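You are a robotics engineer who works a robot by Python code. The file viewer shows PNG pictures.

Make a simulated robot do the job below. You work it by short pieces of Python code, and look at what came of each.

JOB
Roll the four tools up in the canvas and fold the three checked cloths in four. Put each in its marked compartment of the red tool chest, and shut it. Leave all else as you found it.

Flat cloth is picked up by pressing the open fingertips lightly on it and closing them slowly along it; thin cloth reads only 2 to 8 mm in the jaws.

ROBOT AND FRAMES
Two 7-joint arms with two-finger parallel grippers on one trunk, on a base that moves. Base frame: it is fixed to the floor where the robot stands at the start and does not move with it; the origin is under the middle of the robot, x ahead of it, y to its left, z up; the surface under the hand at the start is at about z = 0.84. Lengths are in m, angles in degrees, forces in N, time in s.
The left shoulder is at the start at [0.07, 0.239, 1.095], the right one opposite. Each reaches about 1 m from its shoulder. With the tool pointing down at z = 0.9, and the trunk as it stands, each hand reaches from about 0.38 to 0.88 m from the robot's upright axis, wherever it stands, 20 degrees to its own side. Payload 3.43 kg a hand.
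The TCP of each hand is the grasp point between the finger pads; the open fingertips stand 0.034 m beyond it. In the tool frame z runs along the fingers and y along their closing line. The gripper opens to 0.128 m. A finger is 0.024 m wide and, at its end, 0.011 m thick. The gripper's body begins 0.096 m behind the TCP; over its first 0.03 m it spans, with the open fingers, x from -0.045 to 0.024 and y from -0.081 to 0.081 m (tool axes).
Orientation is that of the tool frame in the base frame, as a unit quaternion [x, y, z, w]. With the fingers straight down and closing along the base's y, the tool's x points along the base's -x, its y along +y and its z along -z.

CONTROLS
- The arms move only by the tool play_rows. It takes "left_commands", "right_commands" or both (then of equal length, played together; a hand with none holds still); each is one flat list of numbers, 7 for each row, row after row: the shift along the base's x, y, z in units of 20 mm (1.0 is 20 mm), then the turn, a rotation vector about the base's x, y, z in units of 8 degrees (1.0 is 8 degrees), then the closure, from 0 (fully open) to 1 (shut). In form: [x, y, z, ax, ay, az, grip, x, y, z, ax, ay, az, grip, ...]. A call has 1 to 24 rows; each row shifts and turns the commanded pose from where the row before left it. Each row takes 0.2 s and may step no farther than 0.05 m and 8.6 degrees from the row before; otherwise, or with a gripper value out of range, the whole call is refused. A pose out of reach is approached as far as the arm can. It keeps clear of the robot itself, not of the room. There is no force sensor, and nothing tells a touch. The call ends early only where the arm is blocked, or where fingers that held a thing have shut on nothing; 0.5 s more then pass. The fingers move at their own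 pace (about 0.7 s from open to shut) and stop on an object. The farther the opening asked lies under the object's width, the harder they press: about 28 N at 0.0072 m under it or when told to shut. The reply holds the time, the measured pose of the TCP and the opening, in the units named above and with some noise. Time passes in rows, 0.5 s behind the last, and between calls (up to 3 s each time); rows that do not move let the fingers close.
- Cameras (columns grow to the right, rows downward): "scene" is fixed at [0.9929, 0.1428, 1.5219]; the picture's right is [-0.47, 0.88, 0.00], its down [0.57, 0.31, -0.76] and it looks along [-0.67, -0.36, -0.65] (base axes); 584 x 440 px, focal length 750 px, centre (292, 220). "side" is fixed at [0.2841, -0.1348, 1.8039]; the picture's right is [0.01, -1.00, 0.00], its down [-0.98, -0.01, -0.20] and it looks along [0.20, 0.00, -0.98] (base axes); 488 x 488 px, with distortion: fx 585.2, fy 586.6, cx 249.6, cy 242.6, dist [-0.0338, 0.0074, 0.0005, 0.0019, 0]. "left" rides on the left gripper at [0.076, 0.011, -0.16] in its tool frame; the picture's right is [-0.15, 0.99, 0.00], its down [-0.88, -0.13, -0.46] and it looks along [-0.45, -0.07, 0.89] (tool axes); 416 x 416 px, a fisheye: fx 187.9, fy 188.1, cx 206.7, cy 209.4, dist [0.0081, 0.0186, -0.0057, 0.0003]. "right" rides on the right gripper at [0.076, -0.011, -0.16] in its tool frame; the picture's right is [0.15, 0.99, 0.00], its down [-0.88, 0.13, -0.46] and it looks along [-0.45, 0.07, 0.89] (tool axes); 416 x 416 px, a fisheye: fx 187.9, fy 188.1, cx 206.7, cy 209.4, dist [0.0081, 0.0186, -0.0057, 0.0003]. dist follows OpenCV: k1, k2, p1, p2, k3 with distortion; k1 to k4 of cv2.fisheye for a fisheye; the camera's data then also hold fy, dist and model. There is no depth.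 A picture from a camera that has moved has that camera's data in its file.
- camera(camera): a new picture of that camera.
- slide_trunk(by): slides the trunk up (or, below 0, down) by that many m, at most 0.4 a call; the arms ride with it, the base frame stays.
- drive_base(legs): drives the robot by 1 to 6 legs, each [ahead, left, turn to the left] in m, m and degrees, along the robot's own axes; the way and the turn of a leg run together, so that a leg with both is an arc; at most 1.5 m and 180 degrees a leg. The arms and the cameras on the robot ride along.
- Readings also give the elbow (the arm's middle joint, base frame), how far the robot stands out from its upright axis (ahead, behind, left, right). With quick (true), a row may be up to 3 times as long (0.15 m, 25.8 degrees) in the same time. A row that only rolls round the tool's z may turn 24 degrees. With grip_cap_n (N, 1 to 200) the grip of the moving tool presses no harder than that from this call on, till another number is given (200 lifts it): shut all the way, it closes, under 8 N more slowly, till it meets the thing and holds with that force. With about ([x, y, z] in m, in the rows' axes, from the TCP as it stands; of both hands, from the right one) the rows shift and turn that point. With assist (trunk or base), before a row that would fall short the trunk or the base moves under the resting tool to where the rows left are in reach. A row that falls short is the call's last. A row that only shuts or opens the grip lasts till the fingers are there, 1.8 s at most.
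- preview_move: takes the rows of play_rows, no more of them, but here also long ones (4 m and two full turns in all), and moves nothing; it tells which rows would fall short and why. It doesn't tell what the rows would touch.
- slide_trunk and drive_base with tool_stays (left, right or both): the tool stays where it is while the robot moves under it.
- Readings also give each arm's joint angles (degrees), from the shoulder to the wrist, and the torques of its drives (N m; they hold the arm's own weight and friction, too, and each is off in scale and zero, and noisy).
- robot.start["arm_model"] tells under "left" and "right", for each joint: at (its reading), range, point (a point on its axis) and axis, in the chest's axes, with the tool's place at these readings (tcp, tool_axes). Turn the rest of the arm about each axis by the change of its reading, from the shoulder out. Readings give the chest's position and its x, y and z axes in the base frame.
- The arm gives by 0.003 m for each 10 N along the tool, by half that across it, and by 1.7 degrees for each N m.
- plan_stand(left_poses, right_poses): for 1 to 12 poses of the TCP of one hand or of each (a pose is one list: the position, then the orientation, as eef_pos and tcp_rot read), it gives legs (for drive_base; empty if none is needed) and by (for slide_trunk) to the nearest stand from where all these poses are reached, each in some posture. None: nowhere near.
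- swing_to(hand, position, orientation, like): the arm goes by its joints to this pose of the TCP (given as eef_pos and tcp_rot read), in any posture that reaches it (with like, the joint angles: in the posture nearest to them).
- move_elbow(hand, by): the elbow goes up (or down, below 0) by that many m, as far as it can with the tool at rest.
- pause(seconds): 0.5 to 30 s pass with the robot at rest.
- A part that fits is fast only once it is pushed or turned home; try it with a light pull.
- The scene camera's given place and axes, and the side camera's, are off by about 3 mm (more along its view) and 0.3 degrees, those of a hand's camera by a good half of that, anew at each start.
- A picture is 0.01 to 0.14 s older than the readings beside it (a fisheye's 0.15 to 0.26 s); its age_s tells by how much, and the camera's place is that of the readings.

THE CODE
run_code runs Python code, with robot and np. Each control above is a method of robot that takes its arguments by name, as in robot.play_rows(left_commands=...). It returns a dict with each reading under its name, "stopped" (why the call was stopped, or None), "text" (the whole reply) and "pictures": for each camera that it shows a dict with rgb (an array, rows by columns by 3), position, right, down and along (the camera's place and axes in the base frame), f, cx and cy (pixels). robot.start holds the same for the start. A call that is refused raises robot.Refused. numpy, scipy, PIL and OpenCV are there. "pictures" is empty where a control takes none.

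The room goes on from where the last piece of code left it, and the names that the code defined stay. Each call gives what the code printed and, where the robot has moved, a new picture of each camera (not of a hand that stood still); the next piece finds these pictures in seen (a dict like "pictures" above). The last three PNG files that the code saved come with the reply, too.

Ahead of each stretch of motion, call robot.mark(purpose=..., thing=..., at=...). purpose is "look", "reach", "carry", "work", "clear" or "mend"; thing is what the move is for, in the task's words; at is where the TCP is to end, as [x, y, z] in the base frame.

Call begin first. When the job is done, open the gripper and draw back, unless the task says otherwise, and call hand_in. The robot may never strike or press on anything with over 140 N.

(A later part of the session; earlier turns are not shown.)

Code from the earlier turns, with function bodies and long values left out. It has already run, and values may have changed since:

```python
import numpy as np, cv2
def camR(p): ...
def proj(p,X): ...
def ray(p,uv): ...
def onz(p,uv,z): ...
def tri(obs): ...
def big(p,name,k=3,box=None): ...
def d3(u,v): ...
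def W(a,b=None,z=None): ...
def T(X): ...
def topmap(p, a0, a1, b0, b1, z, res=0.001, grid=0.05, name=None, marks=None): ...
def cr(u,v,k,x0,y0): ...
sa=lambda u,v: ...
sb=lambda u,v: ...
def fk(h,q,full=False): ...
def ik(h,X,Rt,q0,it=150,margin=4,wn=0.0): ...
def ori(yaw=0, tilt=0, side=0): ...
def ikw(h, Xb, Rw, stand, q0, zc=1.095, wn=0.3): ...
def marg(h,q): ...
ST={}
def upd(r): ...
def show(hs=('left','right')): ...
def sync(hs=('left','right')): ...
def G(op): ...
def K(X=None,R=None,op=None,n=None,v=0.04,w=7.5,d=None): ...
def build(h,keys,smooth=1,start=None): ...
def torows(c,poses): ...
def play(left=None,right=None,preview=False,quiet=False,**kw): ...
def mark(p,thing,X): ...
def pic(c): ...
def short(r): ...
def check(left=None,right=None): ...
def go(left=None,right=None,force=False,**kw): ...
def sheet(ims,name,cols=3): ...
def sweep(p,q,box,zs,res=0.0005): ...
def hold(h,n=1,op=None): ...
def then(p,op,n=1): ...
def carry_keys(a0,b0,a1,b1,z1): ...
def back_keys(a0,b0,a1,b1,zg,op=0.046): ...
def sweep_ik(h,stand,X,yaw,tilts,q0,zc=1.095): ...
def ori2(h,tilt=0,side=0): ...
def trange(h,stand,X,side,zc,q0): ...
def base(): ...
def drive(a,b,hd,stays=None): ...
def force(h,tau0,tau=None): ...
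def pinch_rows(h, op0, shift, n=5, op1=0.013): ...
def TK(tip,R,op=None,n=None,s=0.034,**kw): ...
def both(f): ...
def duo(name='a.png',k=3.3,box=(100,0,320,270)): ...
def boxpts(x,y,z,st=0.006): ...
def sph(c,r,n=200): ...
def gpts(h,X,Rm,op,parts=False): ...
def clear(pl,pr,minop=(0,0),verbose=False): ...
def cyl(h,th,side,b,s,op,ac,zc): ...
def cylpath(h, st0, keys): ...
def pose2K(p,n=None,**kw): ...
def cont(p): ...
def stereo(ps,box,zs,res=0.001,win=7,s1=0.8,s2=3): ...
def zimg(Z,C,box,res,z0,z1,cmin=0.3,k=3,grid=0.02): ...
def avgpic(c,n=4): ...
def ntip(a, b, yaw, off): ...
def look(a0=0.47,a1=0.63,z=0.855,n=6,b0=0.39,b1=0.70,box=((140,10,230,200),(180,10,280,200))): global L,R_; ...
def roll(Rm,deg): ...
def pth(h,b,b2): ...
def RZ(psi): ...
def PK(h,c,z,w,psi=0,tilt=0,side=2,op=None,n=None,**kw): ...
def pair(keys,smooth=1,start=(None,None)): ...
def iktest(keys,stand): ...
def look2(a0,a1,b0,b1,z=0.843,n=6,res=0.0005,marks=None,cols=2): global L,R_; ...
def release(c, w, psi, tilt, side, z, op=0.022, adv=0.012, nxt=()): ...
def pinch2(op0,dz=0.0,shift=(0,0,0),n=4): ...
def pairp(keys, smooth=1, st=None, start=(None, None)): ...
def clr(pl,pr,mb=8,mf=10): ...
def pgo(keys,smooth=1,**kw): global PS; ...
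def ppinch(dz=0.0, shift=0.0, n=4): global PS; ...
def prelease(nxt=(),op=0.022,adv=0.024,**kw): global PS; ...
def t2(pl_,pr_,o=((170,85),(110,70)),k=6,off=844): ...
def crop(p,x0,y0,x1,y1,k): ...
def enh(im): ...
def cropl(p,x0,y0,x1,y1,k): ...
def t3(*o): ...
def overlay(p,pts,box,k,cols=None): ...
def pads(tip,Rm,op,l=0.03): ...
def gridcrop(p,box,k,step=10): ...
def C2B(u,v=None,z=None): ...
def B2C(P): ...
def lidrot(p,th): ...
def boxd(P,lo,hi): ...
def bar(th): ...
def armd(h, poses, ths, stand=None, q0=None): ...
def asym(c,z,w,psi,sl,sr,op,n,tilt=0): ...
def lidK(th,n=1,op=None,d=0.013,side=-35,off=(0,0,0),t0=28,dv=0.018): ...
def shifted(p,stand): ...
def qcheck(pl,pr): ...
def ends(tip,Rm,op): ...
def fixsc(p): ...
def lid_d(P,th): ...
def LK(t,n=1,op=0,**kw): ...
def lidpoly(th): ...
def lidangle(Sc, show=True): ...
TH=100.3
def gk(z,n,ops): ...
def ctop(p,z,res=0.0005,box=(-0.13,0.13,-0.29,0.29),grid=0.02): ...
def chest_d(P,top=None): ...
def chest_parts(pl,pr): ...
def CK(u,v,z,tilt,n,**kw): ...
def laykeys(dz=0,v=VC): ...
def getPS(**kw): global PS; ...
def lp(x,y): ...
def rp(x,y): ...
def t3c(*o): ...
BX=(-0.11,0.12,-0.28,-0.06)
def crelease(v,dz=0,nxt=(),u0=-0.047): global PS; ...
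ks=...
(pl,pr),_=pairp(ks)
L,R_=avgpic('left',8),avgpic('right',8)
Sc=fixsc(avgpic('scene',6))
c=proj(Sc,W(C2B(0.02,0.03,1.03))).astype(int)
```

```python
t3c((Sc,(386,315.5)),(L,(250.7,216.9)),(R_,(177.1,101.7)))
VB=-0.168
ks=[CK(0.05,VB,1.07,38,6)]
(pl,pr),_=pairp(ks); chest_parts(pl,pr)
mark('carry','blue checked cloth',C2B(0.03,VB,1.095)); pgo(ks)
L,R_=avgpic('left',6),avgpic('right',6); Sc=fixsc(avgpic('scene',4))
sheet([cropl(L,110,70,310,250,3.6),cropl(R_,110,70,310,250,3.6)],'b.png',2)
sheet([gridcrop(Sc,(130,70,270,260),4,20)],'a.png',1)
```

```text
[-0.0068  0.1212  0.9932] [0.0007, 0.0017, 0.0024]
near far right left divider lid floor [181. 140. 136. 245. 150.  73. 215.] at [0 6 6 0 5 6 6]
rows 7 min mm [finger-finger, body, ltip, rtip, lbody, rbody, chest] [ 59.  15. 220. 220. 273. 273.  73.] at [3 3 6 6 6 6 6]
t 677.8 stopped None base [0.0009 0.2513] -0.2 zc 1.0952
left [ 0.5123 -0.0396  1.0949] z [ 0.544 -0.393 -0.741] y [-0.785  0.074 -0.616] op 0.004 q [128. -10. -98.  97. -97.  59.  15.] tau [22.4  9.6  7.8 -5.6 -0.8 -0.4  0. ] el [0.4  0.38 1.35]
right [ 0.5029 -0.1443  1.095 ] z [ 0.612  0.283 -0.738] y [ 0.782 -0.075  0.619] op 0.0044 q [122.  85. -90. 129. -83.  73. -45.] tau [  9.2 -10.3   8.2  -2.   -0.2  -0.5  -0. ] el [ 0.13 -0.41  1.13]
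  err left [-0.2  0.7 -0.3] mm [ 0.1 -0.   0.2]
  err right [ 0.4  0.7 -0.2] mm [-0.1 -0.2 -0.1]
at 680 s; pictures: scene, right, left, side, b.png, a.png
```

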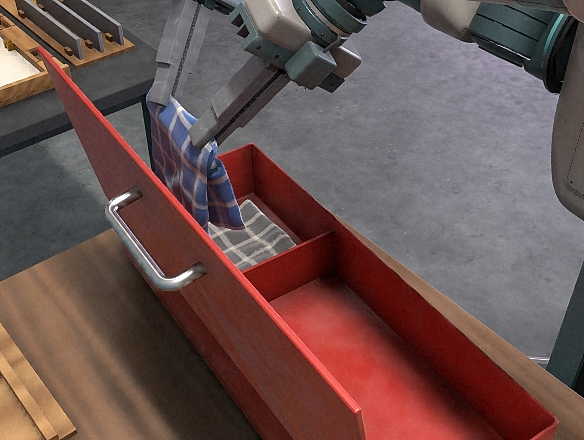

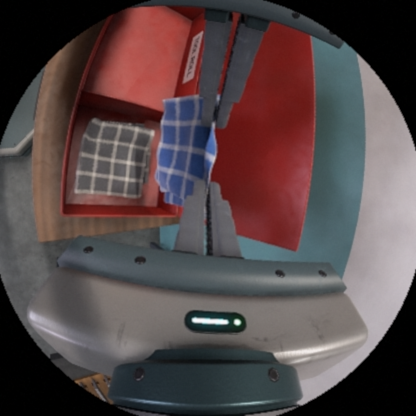

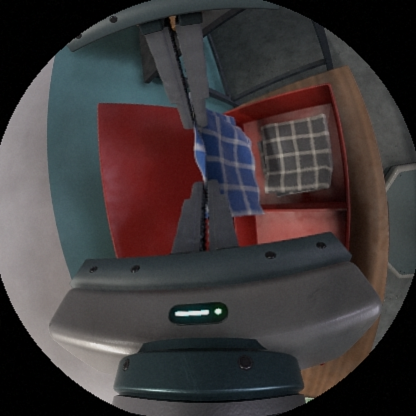

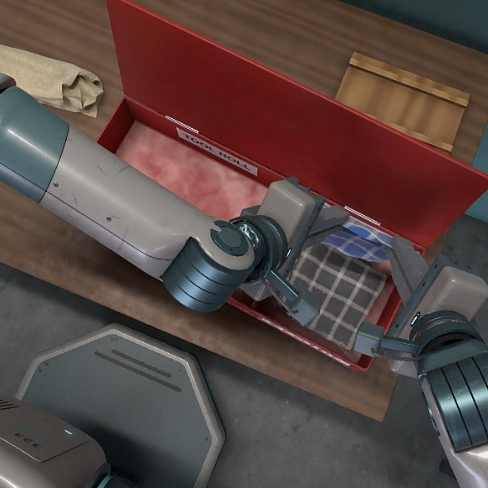

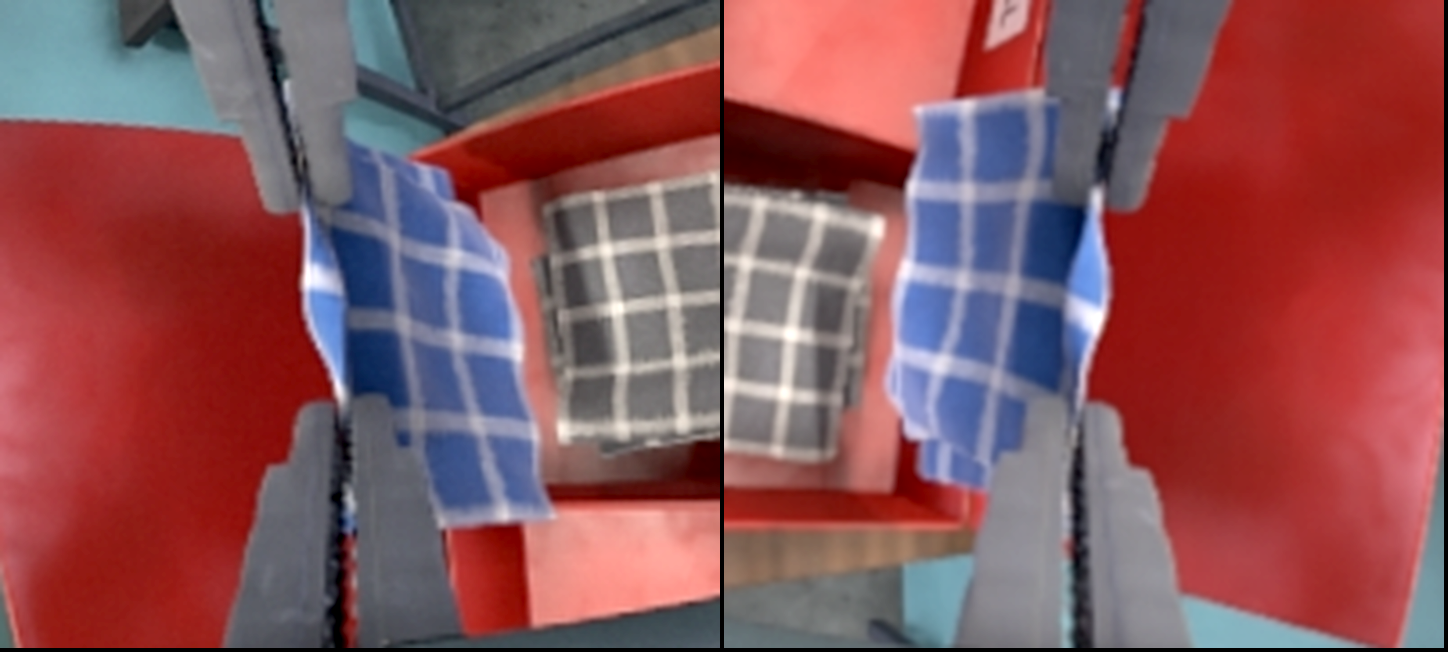

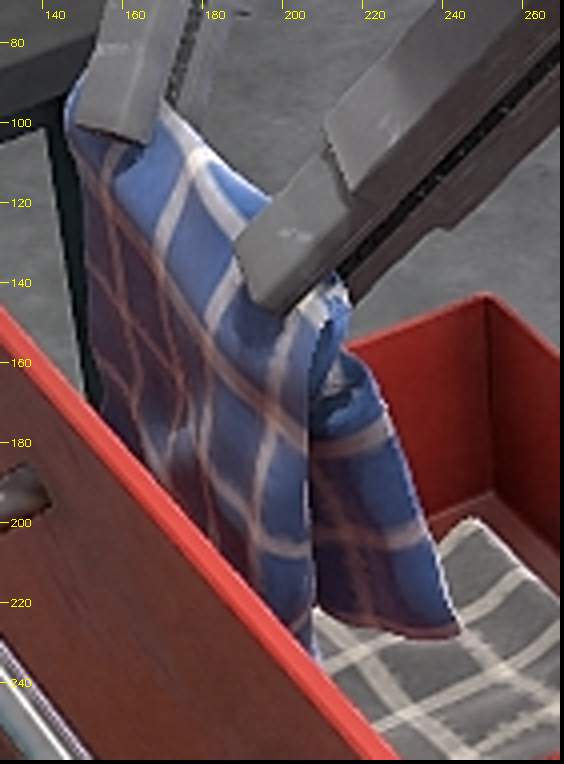

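```python
t3c((L,lp(553,517)),(R_,rp(917,108)),(Sc,(244,227.5)))
t3c((L,lp(537,432)),(R_,rp(912,194)))
t3c((L,lp(519,351)),(R_,rp(901,270)))
t3c((L,lp(500,267)),(R_,rp(900,357)))
t3c((L,lp(470,208)),(R_,rp(906,437)))
t3c((L,lp(447,170)),(R_,rp(920,477)))
```

```text
[ 0.027  -0.0813  0.9717] [0.0027, 0.0022, 0.0005]
[ 0.0324 -0.1181  0.9699] [0.0012, 0.0012]
[ 0.0324 -0.1521  0.9748] [0.0023, 0.0023]
[ 0.0363 -0.1877  0.9756] [0.0012, 0.0012]
[ 0.0527 -0.2209  0.9604] [0.0022, 0.0022]
[ 0.054  -0.2366  0.9741] [0.0017, 0.0017]
at 680 s; pictures: none, as the robot has not moved
```

```python
VB=-0.175
ks=[CK(0.054,VB,1.02,38,2),CK(0.088,VB,0.966,40,3),CK(0.088,VB,0.947,40,2),CK(0.040,VB,0.938,36,3),CK(0.002,VB,0.912,27,3),CK(-0.031,VB,0.883,16,3),CK(-0.041,VB,0.874,13,2)]
(pl,pr),_=pairp(ks); chest_parts(pl,pr)
mark('carry','blue checked cloth',C2B(-0.048,VB,0.905)); pgo(ks)
L,R_=avgpic('left',8),avgpic('right',8); Sc=fixsc(avgpic('scene',4))
sheet([cropl(L,90,70,290,250,3.6),cropl(R_,130,70,330,250,3.6)],'b.png',2)
sheet([ctop(x,0.858,0.0004,BX) for x in (L,R_)],'a.png',2)
```

```text
near far right left divider lid floor [ 22.  21.  11. 299.  26.  15.  23.] at [18  6 18 18 18  6 18]
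rows 19 min mm [finger-finger, body, ltip, rtip, lbody, rbody, chest] [ 59.  15.  28.  28. 128. 128.  11.] at [ 1 17 18 18 18 18 18]
t 683.7 stopped None base [0.0008 0.2513] -0.2 zc 1.0956
left [ 0.4331 -0.0384  0.9055] z [ 0.181 -0.361 -0.915] y [-0.97   0.09  -0.227] op 0.004 q [ 111.  -13. -104.  101.  -93.   53.   21.] tau [23.2  6.1  9.1 -1.4 -0.4 -0.3 -0. ] el [0.46 0.36 1.24]
right [ 0.4238 -0.1436  0.9056] z [ 0.244  0.323 -0.914] y [ 0.97  -0.097  0.225] op 0.0034 q [104.  91. -98. 134. -82.  71. -45.] tau [ 7.5 -5.3  7.9 -0.5  0.3 -0.  -0.1] el [ 0.09 -0.42  1.1 ]
  err left [-0.6  1.2  0.4] mm [-0.  -0.1  0.2]
  err right [0.2 0.9 0.5] mm [ 0.2 -0.  -0.2]
at 684 s; pictures: scene, right, left, side, b.png, a.png
```

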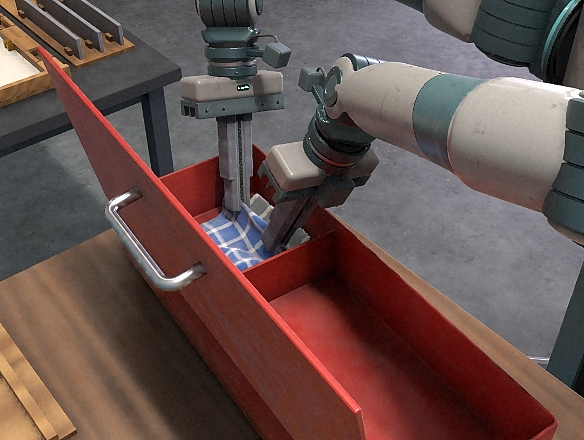

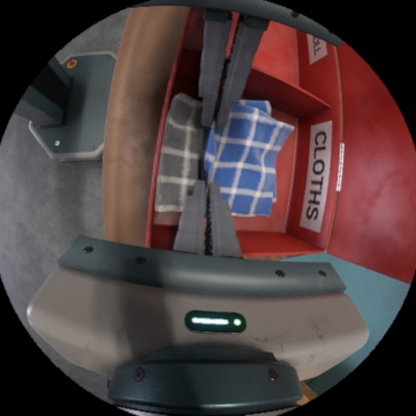

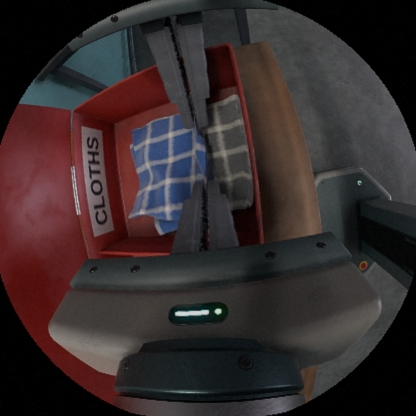

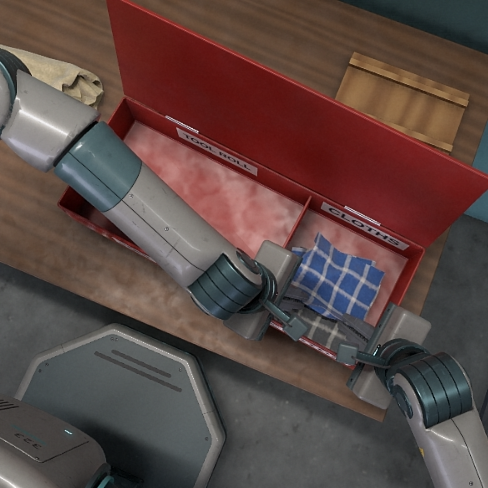

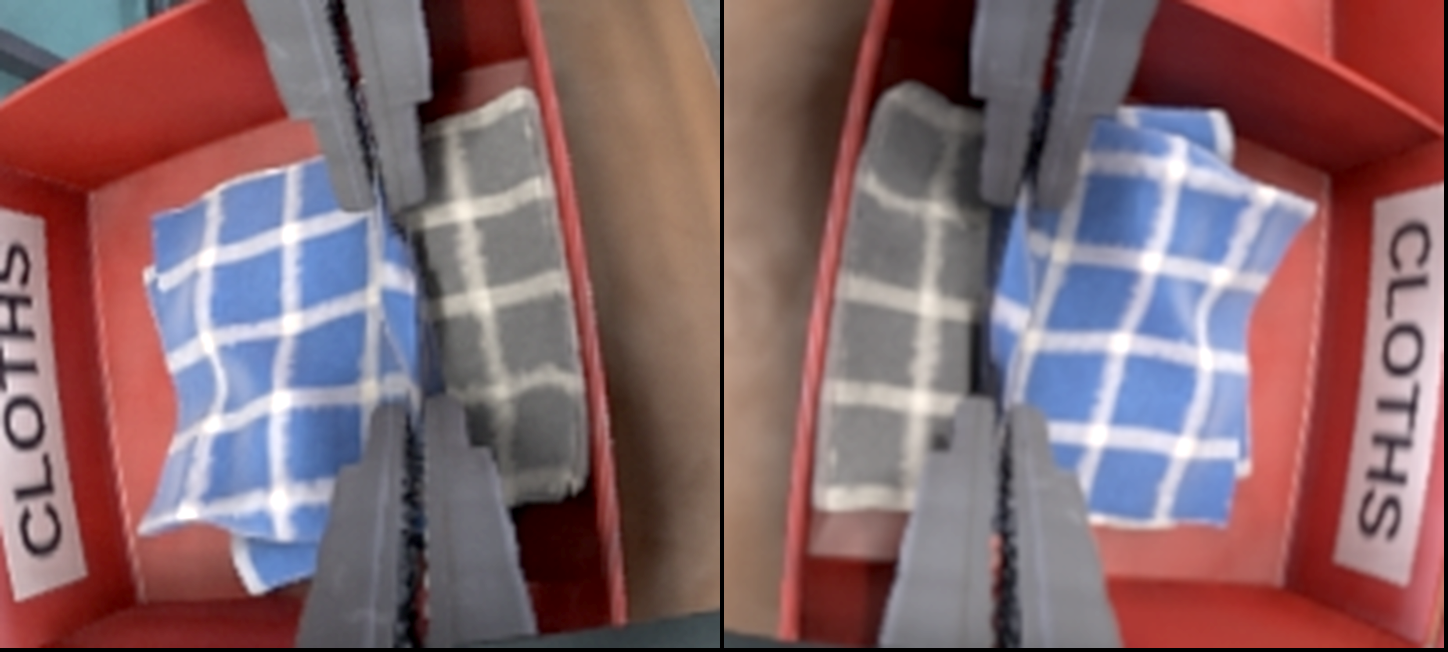

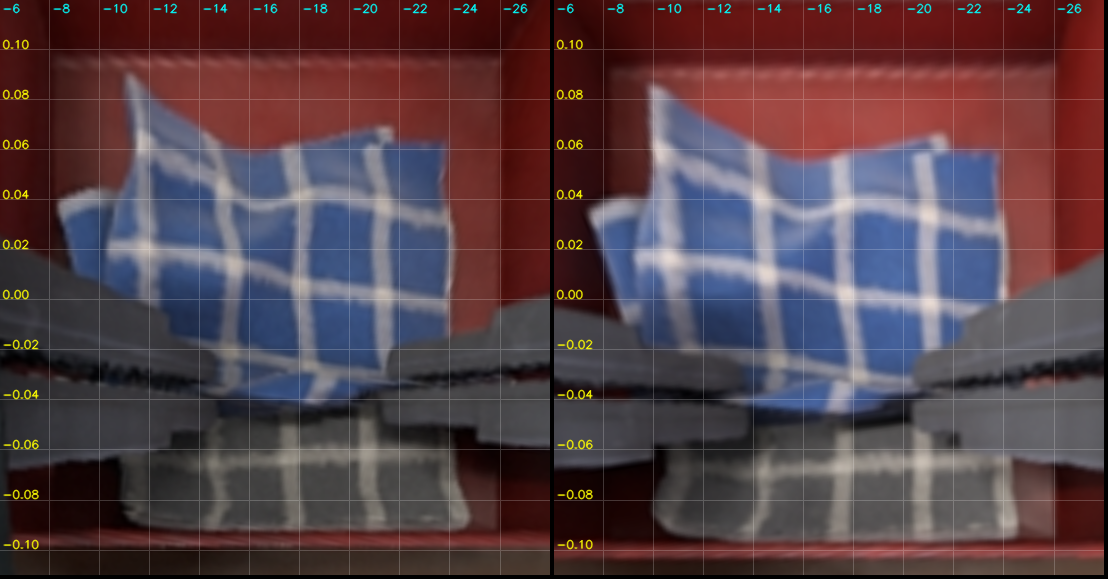

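```python
def crelease(v,z0,u0,nxt=(),tilt0=10):
    a,st=pairp([CK(u0-0.002,v,z0,tilt0,3,op=0.022)],smooth=0)
    b,st=pairp([CK(-0.056,v,z0+0.015,3,2),CK(-0.06,v,z0+0.043,0,1),CK(-0.05,v,0.98,3,2)]+list(nxt),st=st,start=(cont(a[0]),cont(a[1])))
    pl,pr=a[0]+b[0],a[1]+b[1]; chest_parts(pl,pr); return pl,pr,st
pl,pr,st=crelease(VB,0.874,-0.041)
mark('clear','blue checked cloth',C2B(-0.05,VB,1.01)); go(pl,pr); PS=st
L,R_=avgpic('left',8),avgpic('right',8); Sc=fixsc(avgpic('scene',6)); S=avgpic('side',6)
sheet([ctop(x,0.86,0.0004,BX) for x in (L,R_,S)],'a.png',3)
sheet([crop(Sc,160,140,340,300,5)],'b.png',1)
```

```text
near far right left divider lid floor [  7. 114.  11. 300.  25. 108.  21.] at [5 2 0 0 1 4 2]
t 686.3 stopped None base [0.0008 0.2513] -0.2 zc 1.0946
left [ 0.4298 -0.0384  1.0113] z [ 0.018 -0.346 -0.938] y [-0.994  0.091 -0.053] op 0.022 q [114. -10. -92.  92. -72.  63.   6.] tau [23.9  6.7  9.3 -2.7 -0.  -0.6 -0.2] el [0.45 0.38 1.26]
right [ 0.4198 -0.1438  1.0118] z [ 0.082  0.336 -0.938] y [ 0.994 -0.095  0.053] op 0.0224 q [119.  84. -96. 124. -63.  90. -41.] tau [ 10.2 -10.2   8.6  -1.4   0.5  -0.1   0. ] el [ 0.14 -0.41  1.13]
  err left [-0.5  1.  -0.6] mm [-0.1 -0.   0.3]
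  err right [-0.3  0.3 -0.1] mm [ 0.  -0.   0.1]
at 686 s; pictures: scene, right, left, side, a.png, b.png
```

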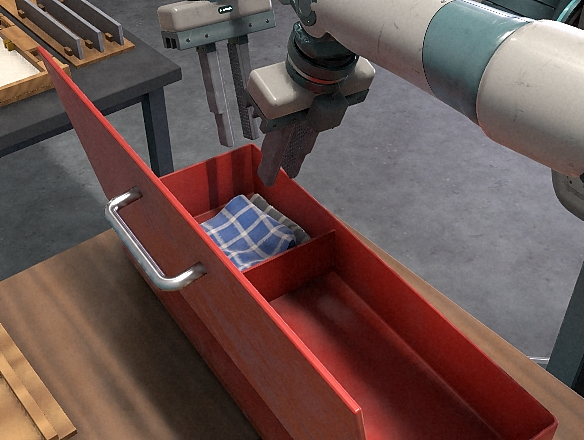

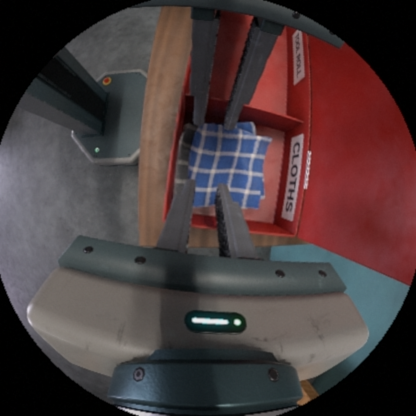

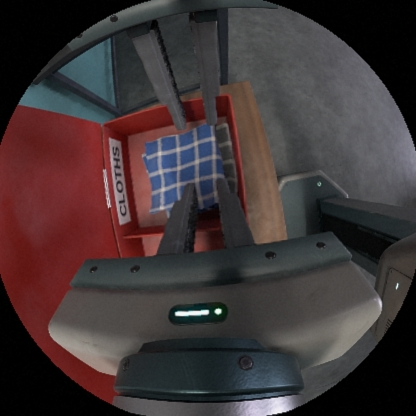

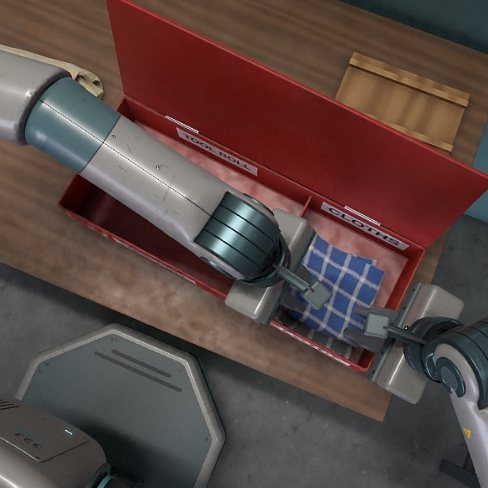

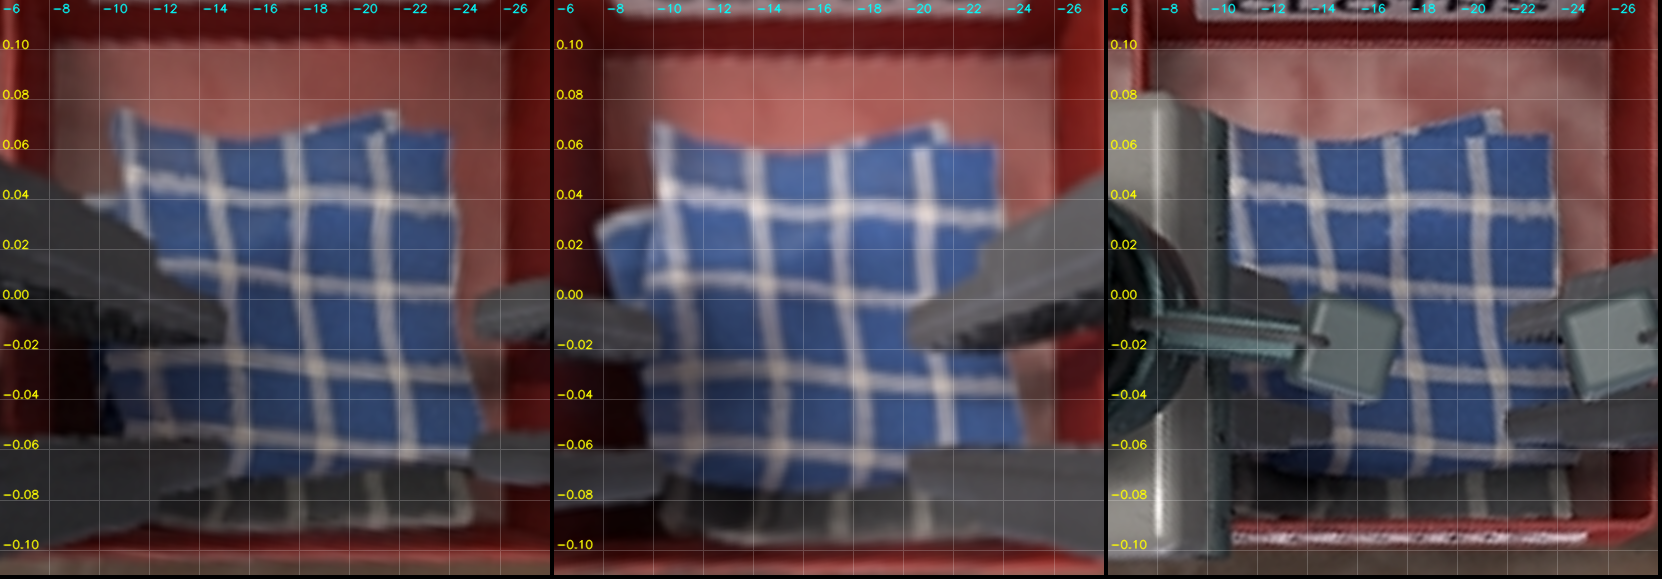

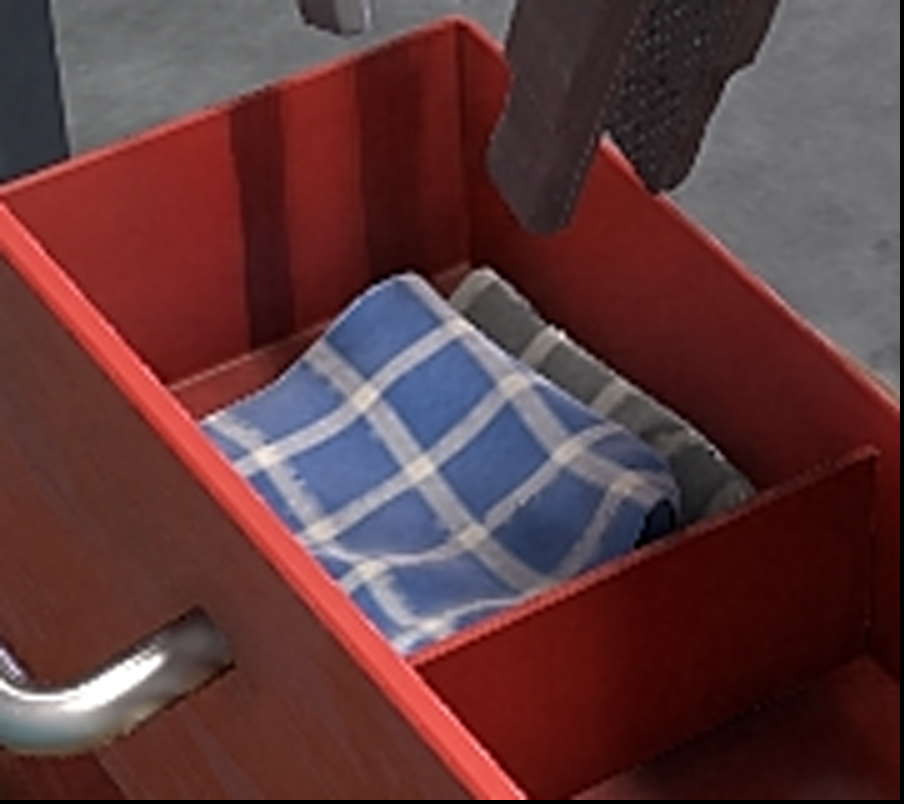

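```python
def armd(h,poses,ths,stand=None,q0=None,wn=0.0):
    stand=base() if stand is None else stand; q=ST[h]['q'] if q0 is None else q0; out=[]
    t=np.linspace(0,1,30); rad=np.interp(t,[0,0.2,0.5,0.85,1],[0.065,0.058,0.048,0.048,0.06])
    for (X,Rm,g),th in zip(poses,ths):
        q,e,el=ikw(h,T(X),Rm,stand,q,wn=wn); wr=T(X-0.236*Rm[:,2]); seg=el+(wr-el)*t[:,None]
        f,b=gpts(h,X,Rm,max(0.011,0.128*(1-g)),True)
        out.append([th,lid_d(f,th).min()*1e3,lid_d(b,th).min()*1e3,(lid_d(seg,th)-rad).min()*1e3,e*1e3,*el*1e3,*q])
    return np.array(out)
for stand in ((0,0.45,0),(0,0.52,0),(-0.04,0.52,0)):
    for q0 in ([105,20,-100,85,-65,75,-30],[130,10,-130,85,-45,65,-30]):
        for tilt,side in ((0,0),(5,-4),(5,-10)):
            k=TK((0.635,0.443,0.843),ori2('right',tilt,side),0.09)
            print(stand,tilt,side,armd('right',[(W(k['X']),k['R'],G(0.09))],[TH],stand,np.array(q0,float))[0].round(0).astype(int)[1:])
```

```text
(0, 0.45, 0) 0 0 [ 105   55   30    0  481  152 1188  104   12 -109   84  -74   76  -22]
(0, 0.45, 0) 5 -4 [ 111   74   54    0  479  165 1203  106   10 -112   88  -79   75  -17]
(0, 0.45, 0) 5 -10 [ 118   88   66    0  480  195 1208  107    6 -114   85  -78   79  -16]
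(0, 0.45, 0) 0 0 [ 105   55   46    0  455  209 1278  118    4 -134   84  -51   57  -33]
(0, 0.45, 0) 5 -4 [ 111   74   75    0  445  233 1296  121    0 -137   88  -55   54  -26]
(0, 0.45, 0) 5 -10 [ 118   88   94    0  443  264 1294  121   -4 -138   85  -55   59  -25]
(0, 0.52, 0) 0 0 [ 105   55   34    0  467  159 1189  104   21 -110   90  -76   76  -25]
(0, 0.52, 0) 5 -4 [ 111   74   58    0  466  171 1204  107   19 -113   94  -81   75  -19]
(0, 0.52, 0) 5 -10 [ 118   88   70    0  471  200 1211  107   15 -115   91  -81   78  -18]
(0, 0.52, 0) 0 0 [ 105   55   49    0  446  222 1286  119   11 -136   90  -54   56  -35]
(0, 0.52, 0) 5 -4 [ 111   74   78    0  439  246 1306  123    8 -140   94  -58   52  -28]
(0, 0.52, 0) 5 -10 [ 118   88   98    0  439  278 1308  123    3 -141   91  -58   56  -27]
(-0.04, 0.52, 0) 0 0 [ 105   55   42    0  435  179 1178  103   18 -109   80  -75   77  -32]
(-0.04, 0.52, 0) 5 -4 [ 111   74   67    0  433  186 1193  105   17 -112   85  -80   76  -26]
(-0.04, 0.52, 0) 5 -10 [ 118   88   81    0  437  215 1199  106   13 -114   82  -80   79  -24]
(-0.04, 0.52, 0) 0 0 [ 105   55   52    0  418  231 1263  116   10 -135   80  -52   60  -41]
(-0.04, 0.52, 0) 5 -4 [ 111   74   79    0  411  251 1283  119    7 -138   85  -57   56  -34]
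(-0.04, 0.52, 0) 5 -10 [ 118   88  102    0  412  282 1284  119    3 -140   82  -57   60  -32]
at 686 s; pictures: none, as the robot has not moved
```

```python
mark('reach','tool roll',(0.625,0.55,0.96))
drive(0.0,0.48,0); getPS(op=0.022,tilt=3,side=20)
ks=[dict(c=(0.50,0.42),z=0.985,psi=-2,w=0.085,side=12,tilt=4,op=0.05,n=7),dict(c=(0.60,0.555),z=0.945,psi=0,w=0.112,side=3,tilt=5,op=0.07,n=5),dict(c=(0.625,0.553),z=0.915,w=0.112,side=1,tilt=3,n=2)]
(pl,pr),_=pairp(ks); chest_parts(pl,pr); print(armd('right',pr,[TH]*len(pr))[:,3].round(0))
pgo(ks)
L,R_=avgpic('left',14),avgpic('right',14)
sheet([topmap(x,0.55,0.71,0.38,0.71,0.858,0.0003,0.02) for x in (L,R_)],'a.png',1)
sheet([cropl(L,140,10,290,240,4.2),cropl(R_,130,10,280,240,4.2)],'b.png',2)
```

```text
t 688.4 stopped None base [0.0027 0.473 ] 0.1 zc 1.0947
left [0.431  0.1881 1.0121] z [ 0.018 -0.348 -0.937] y [-0.995  0.088 -0.052] op 0.022 q [114. -10. -92.  93. -72.  63.   6.] tau [24.   5.8  9.  -3.6 -0.1 -0.5 -0.2] el [0.45 0.61 1.26]
right [0.4223 0.0826 1.0127] z [ 0.08   0.335 -0.939] y [ 0.995 -0.09   0.053] op 0.0224 q [119.  84. -96. 124. -63.  90. -41.] tau [10.  -9.2  8.  -1.9  0.3 -0.1 -0. ] el [ 0.14 -0.19  1.13]
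{'c': array([0.4283, 0.1351]), 'z': np.float64(0.9805011093857113), 'w': np.float64(0.04125995807186667), 'psi': np.float64(-4.601391774862793), 'tilt': 3, 'side': 20, 'op': 0.022}
near far right left divider lid floor [ 44.  64. 258.  38. 110.  47.  67.] at [ 0  9  0  8  0  9 14]
[184. 178. 173. 168. 162. 157. 152. 141. 123. 105.  92.  88.  80.  65.  58.]
rows 15 min mm [finger-finger, body, ltip, rtip, lbody, rbody, chest] [ 66.  11.  72.  72. 200. 200.  38.] at [ 0 14 14 14 14 14  8]
t 692.6 stopped None base [0.0027 0.473 ] 0.1 zc 1.0948
left [0.6233 0.6651 0.9483] z [ 0.053 -0.019 -0.998] y [-0.999  0.003 -0.053] op 0.0699 q [ 110.   37. -106.  101.  -77.   82.  -29.] tau [27.3 -2.4 10.  -1.5 -0.2 -0.1 -0.1] el [0.41 0.95 1.21]
right [0.6234 0.4401 0.9488] z [ 0.055  0.021 -0.998] y [0.998 0.002 0.055] op 0.0705 q [ 108.   18. -103.   93.  -76.   80.  -18.] tau [27.2 -0.   9.5 -1.8  0.1  0.1 -0. ] el [0.47 0.13 1.22]
  err left [ 0.1 -0.5 -0.6] mm [-0.1 -0.  -0.2]
  err right [ 0.2 -0.3 -0.1] mm [ 0.2 -0.2  0.1]
at 693 s; pictures: scene, right, left, side, a.png, b.png
```

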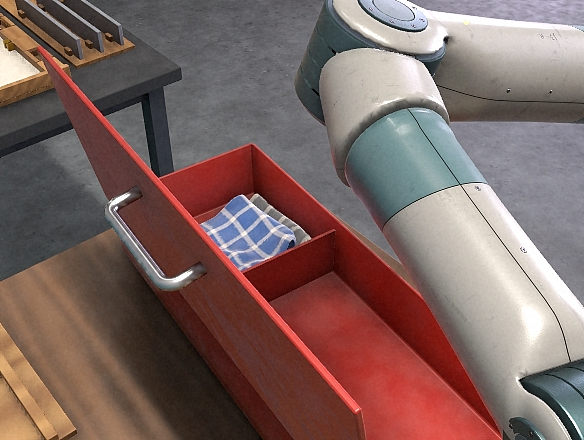

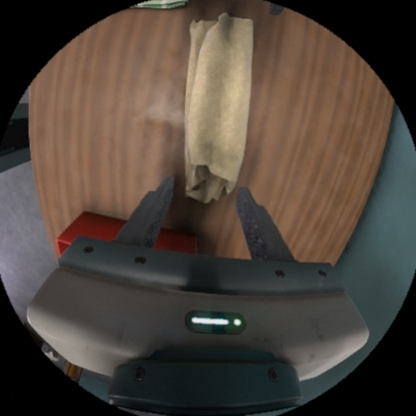

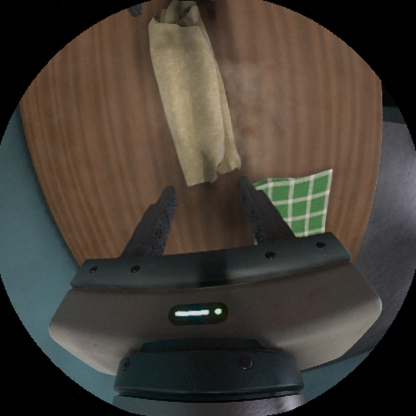

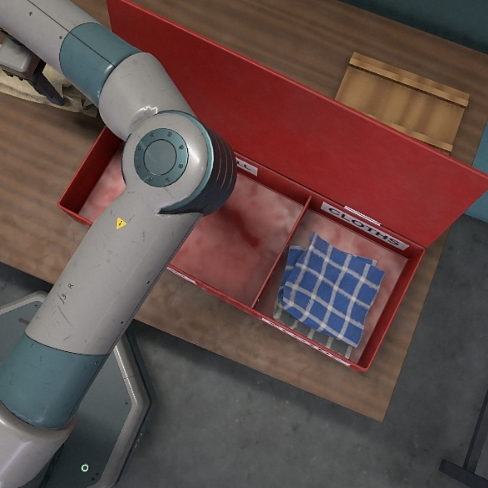

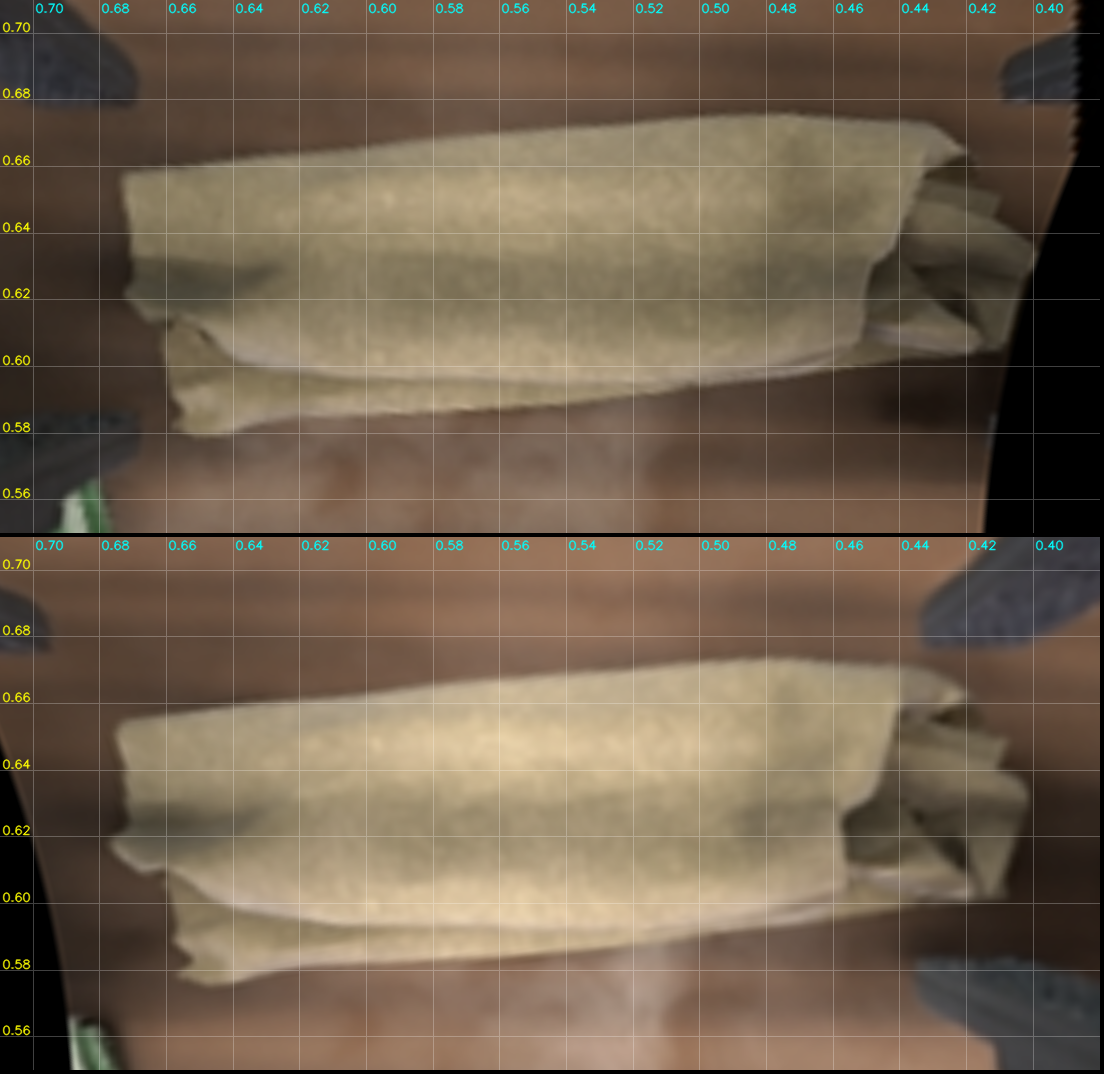

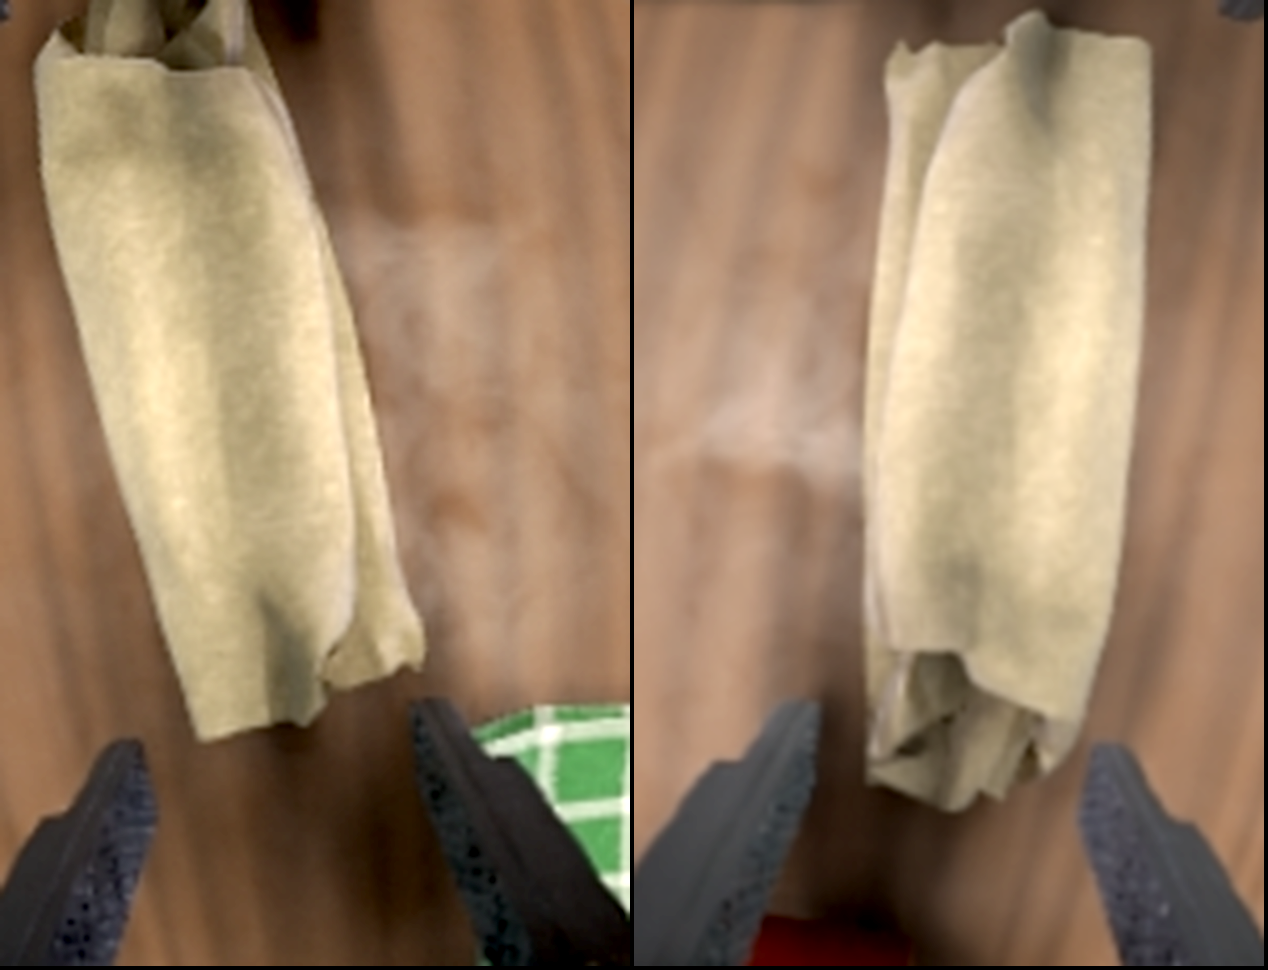

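```python
def RK(z,n,dl=0,opl=None,opr=None):
    return TK((0.6255+dl,0.6615,z),RZ(3)@ori2('left',0,2),opl,n),TK((0.6355,0.4405,z),RZ(2)@ori2('right',0,0),opr,n)
a=RK(0.868,3,0,0.081,0.088); b=RK(0.848,2,0,0.081,0.088); c=RK(0.8412,2,0,0.081,0.088)
pl=build('left',[a[0],b[0],c[0]]); pr=build('right',[a[1],b[1],c[1]]); clr(pl,pr); print(armd('right',pr,[TH]*len(pr))[:,3].round(0))
mark('reach','tool roll',(0.63,0.551,0.875)); go(pl,pr)
go(pinch_rows('left',0.081,(0.004,0,0),9),pinch_rows('right',0.088,(0,0,0),9))
L,R_=avgpic('left',8),avgpic('right',8)
sheet([cropl(L,130,0,290,240,4),cropl(R_,130,0,290,240,4)],'b.png',2)
```

```text
rows 8 min mm [finger-finger, body, ltip, rtip, lbody, rbody, chest] [196.   9.   1.   1. 130. 131.  53.] at [3 3 7 7 7 7 7]
[52. 43. 35. 31. 29. 28. 27. 27.]
t 694.5 stopped None base [0.0027 0.473 ] 0.1 zc 1.0948
left [0.626  0.6618 0.8752] z [-0.001 -0.035 -0.999] y [-0.999 -0.05   0.003] op 0.0809 q [ 104.   36. -108.   99.  -79.   77.  -27.] tau [27.7 -0.5  9.1 -1.1 -0.1 -0.3 -0.1] el [0.43 0.94 1.17]
right [0.6362 0.4402 0.8747] z [-0.003 -0.001 -1.   ] y [ 0.999  0.036 -0.003] op 0.0883 q [ 102.   16. -106.   88.  -78.   78.  -23.] tau [27.  -0.3  9.1 -1.1  0.1  0.1  0.1] el [0.48 0.14 1.18]
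  err left [ 0.5 -0.9  0. ] mm [-0.   0.2 -0.1]
  err right [ 0.7 -0.3 -0.5] mm [-0.   0.2  0. ]
t 700.1 stopped None base [0.0027 0.473 ] 0.1 zc 1.0948
left [0.6299 0.6614 0.8754] z [-0.002 -0.037 -0.999] y [-0.999 -0.051  0.004] op 0.0042 q [ 104.   36. -108.   98.  -79.   77.  -28.] tau [27.4 -0.8  9.7 -2.1 -0.1 -0.1 -0.1] el [0.43 0.94 1.17]
right [0.6362 0.4404 0.8755] z [-0.003 -0.001 -1.   ] y [ 0.999  0.036 -0.003] op 0.008 q [ 102.   16. -106.   88.  -78.   78.  -23.] tau [26.  -0.2  8.3 -1.4  0.   0.2  0. ] el [0.48 0.14 1.18]
  err left [ 0.5 -1.3  0.2] mm [-0.1  0.2 -0.1]
  err right [ 0.7 -0.1  0.3] mm [-0.   0.2  0. ]
at 700 s; pictures: scene, right, left, side, b.png
```

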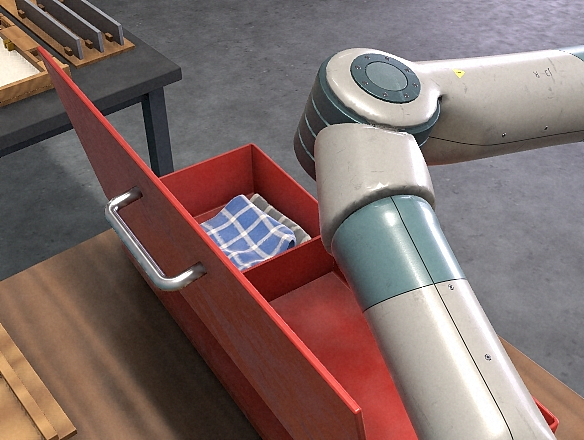

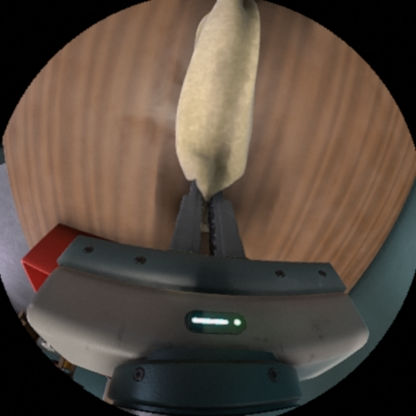

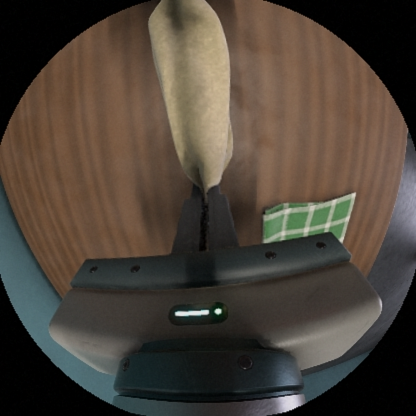

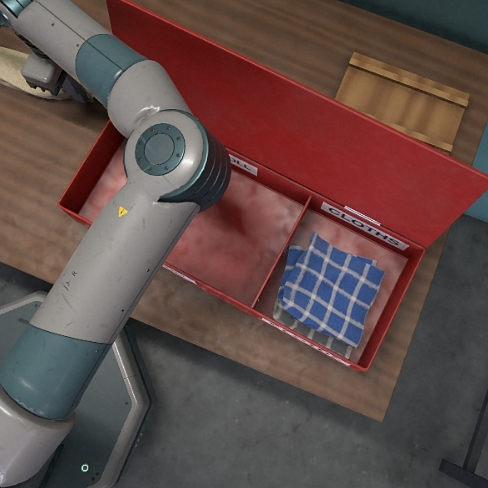

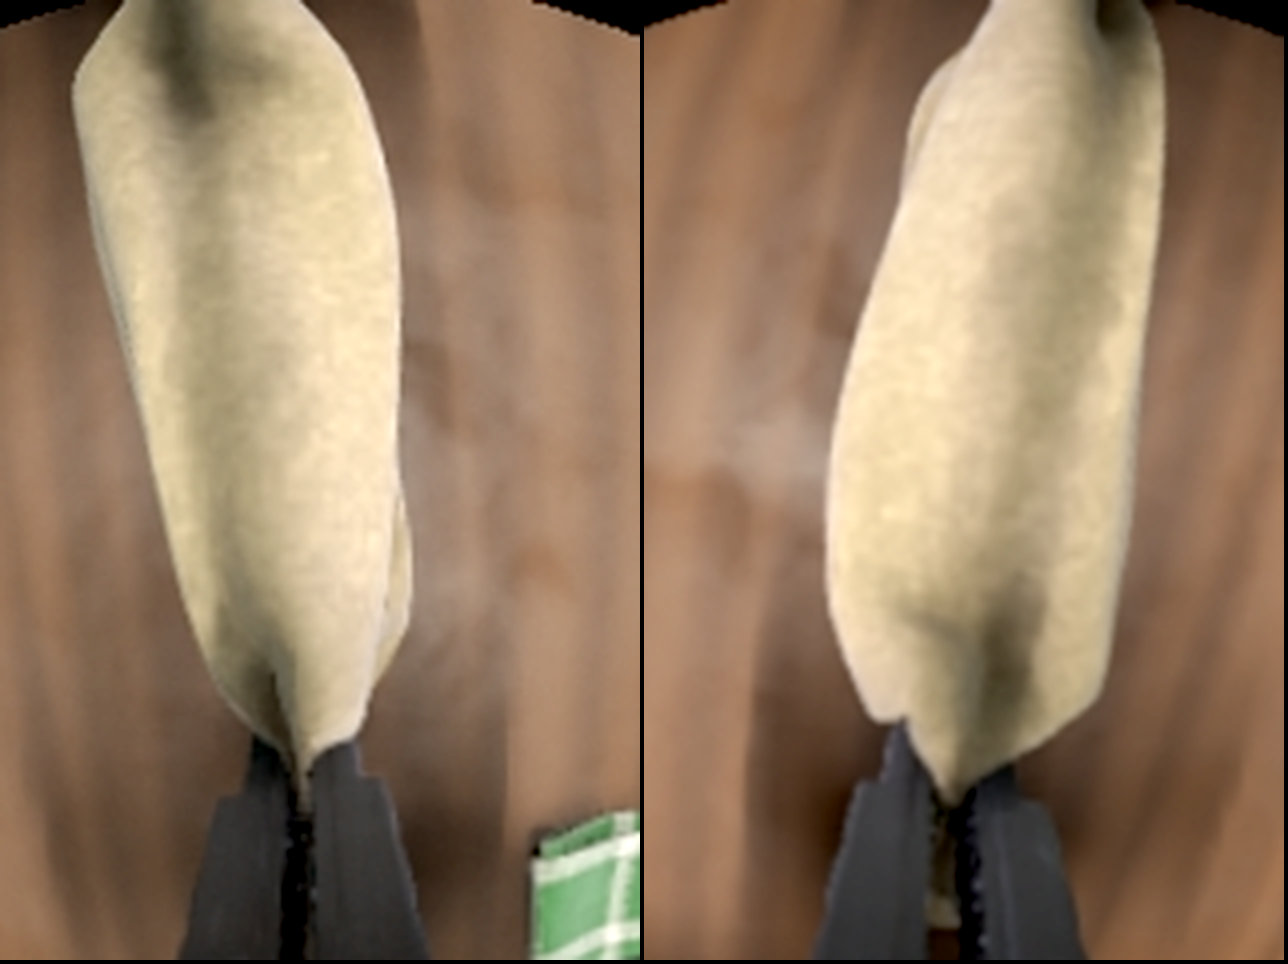

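```python
pl=build('left',[K(d=(0,-0.001,0.012),n=2),K(d=(-0.003,-0.001,0.02),n=2)]); pr=build('right',[K(d=(0,0.001,0.012),n=2),K(d=(-0.003,0.001,0.02),n=2)])
mark('carry','tool roll',(0.63,0.551,0.907)); go(pl,pr)
L,R_=avgpic('left',8),avgpic('right',8); S=avgpic('side',4)
sheet([cropl(L,130,0,290,240,4),cropl(R_,130,0,290,240,4)],'b.png',2)
sheet([cropl(S,0,30,120,130,6)],'a.png',1)
```

```text
t 701.7 stopped None base [0.0027 0.473 ] 0.1 zc 1.0947
left [0.6276 0.6602 0.9065] z [-0.001 -0.035 -0.999] y [-0.999 -0.05   0.003] op 0.0042 q [ 106.   36. -106.   98.  -77.   80.  -28.] tau [28.3 -2.  10.1 -2.   0.  -0.1 -0.1] el [0.42 0.94 1.19]
right [0.6334 0.4425 0.9067] z [-0.003 -0.001 -1.   ] y [ 0.999  0.036 -0.003] op 0.0061 q [ 105.   16. -104.   89.  -76.   80.  -23.] tau [28.2 -0.3  9.9 -2.5  0.3  0.3  0. ] el [0.48 0.14 1.19]
  err left [ 1.2 -0.5 -0.7] mm [-0.   0.2 -0.1]
  err right [ 0.9 -0.  -0.5] mm [-0.   0.2  0. ]
at 702 s; pictures: scene, right, left, side, b.png, a.png
```

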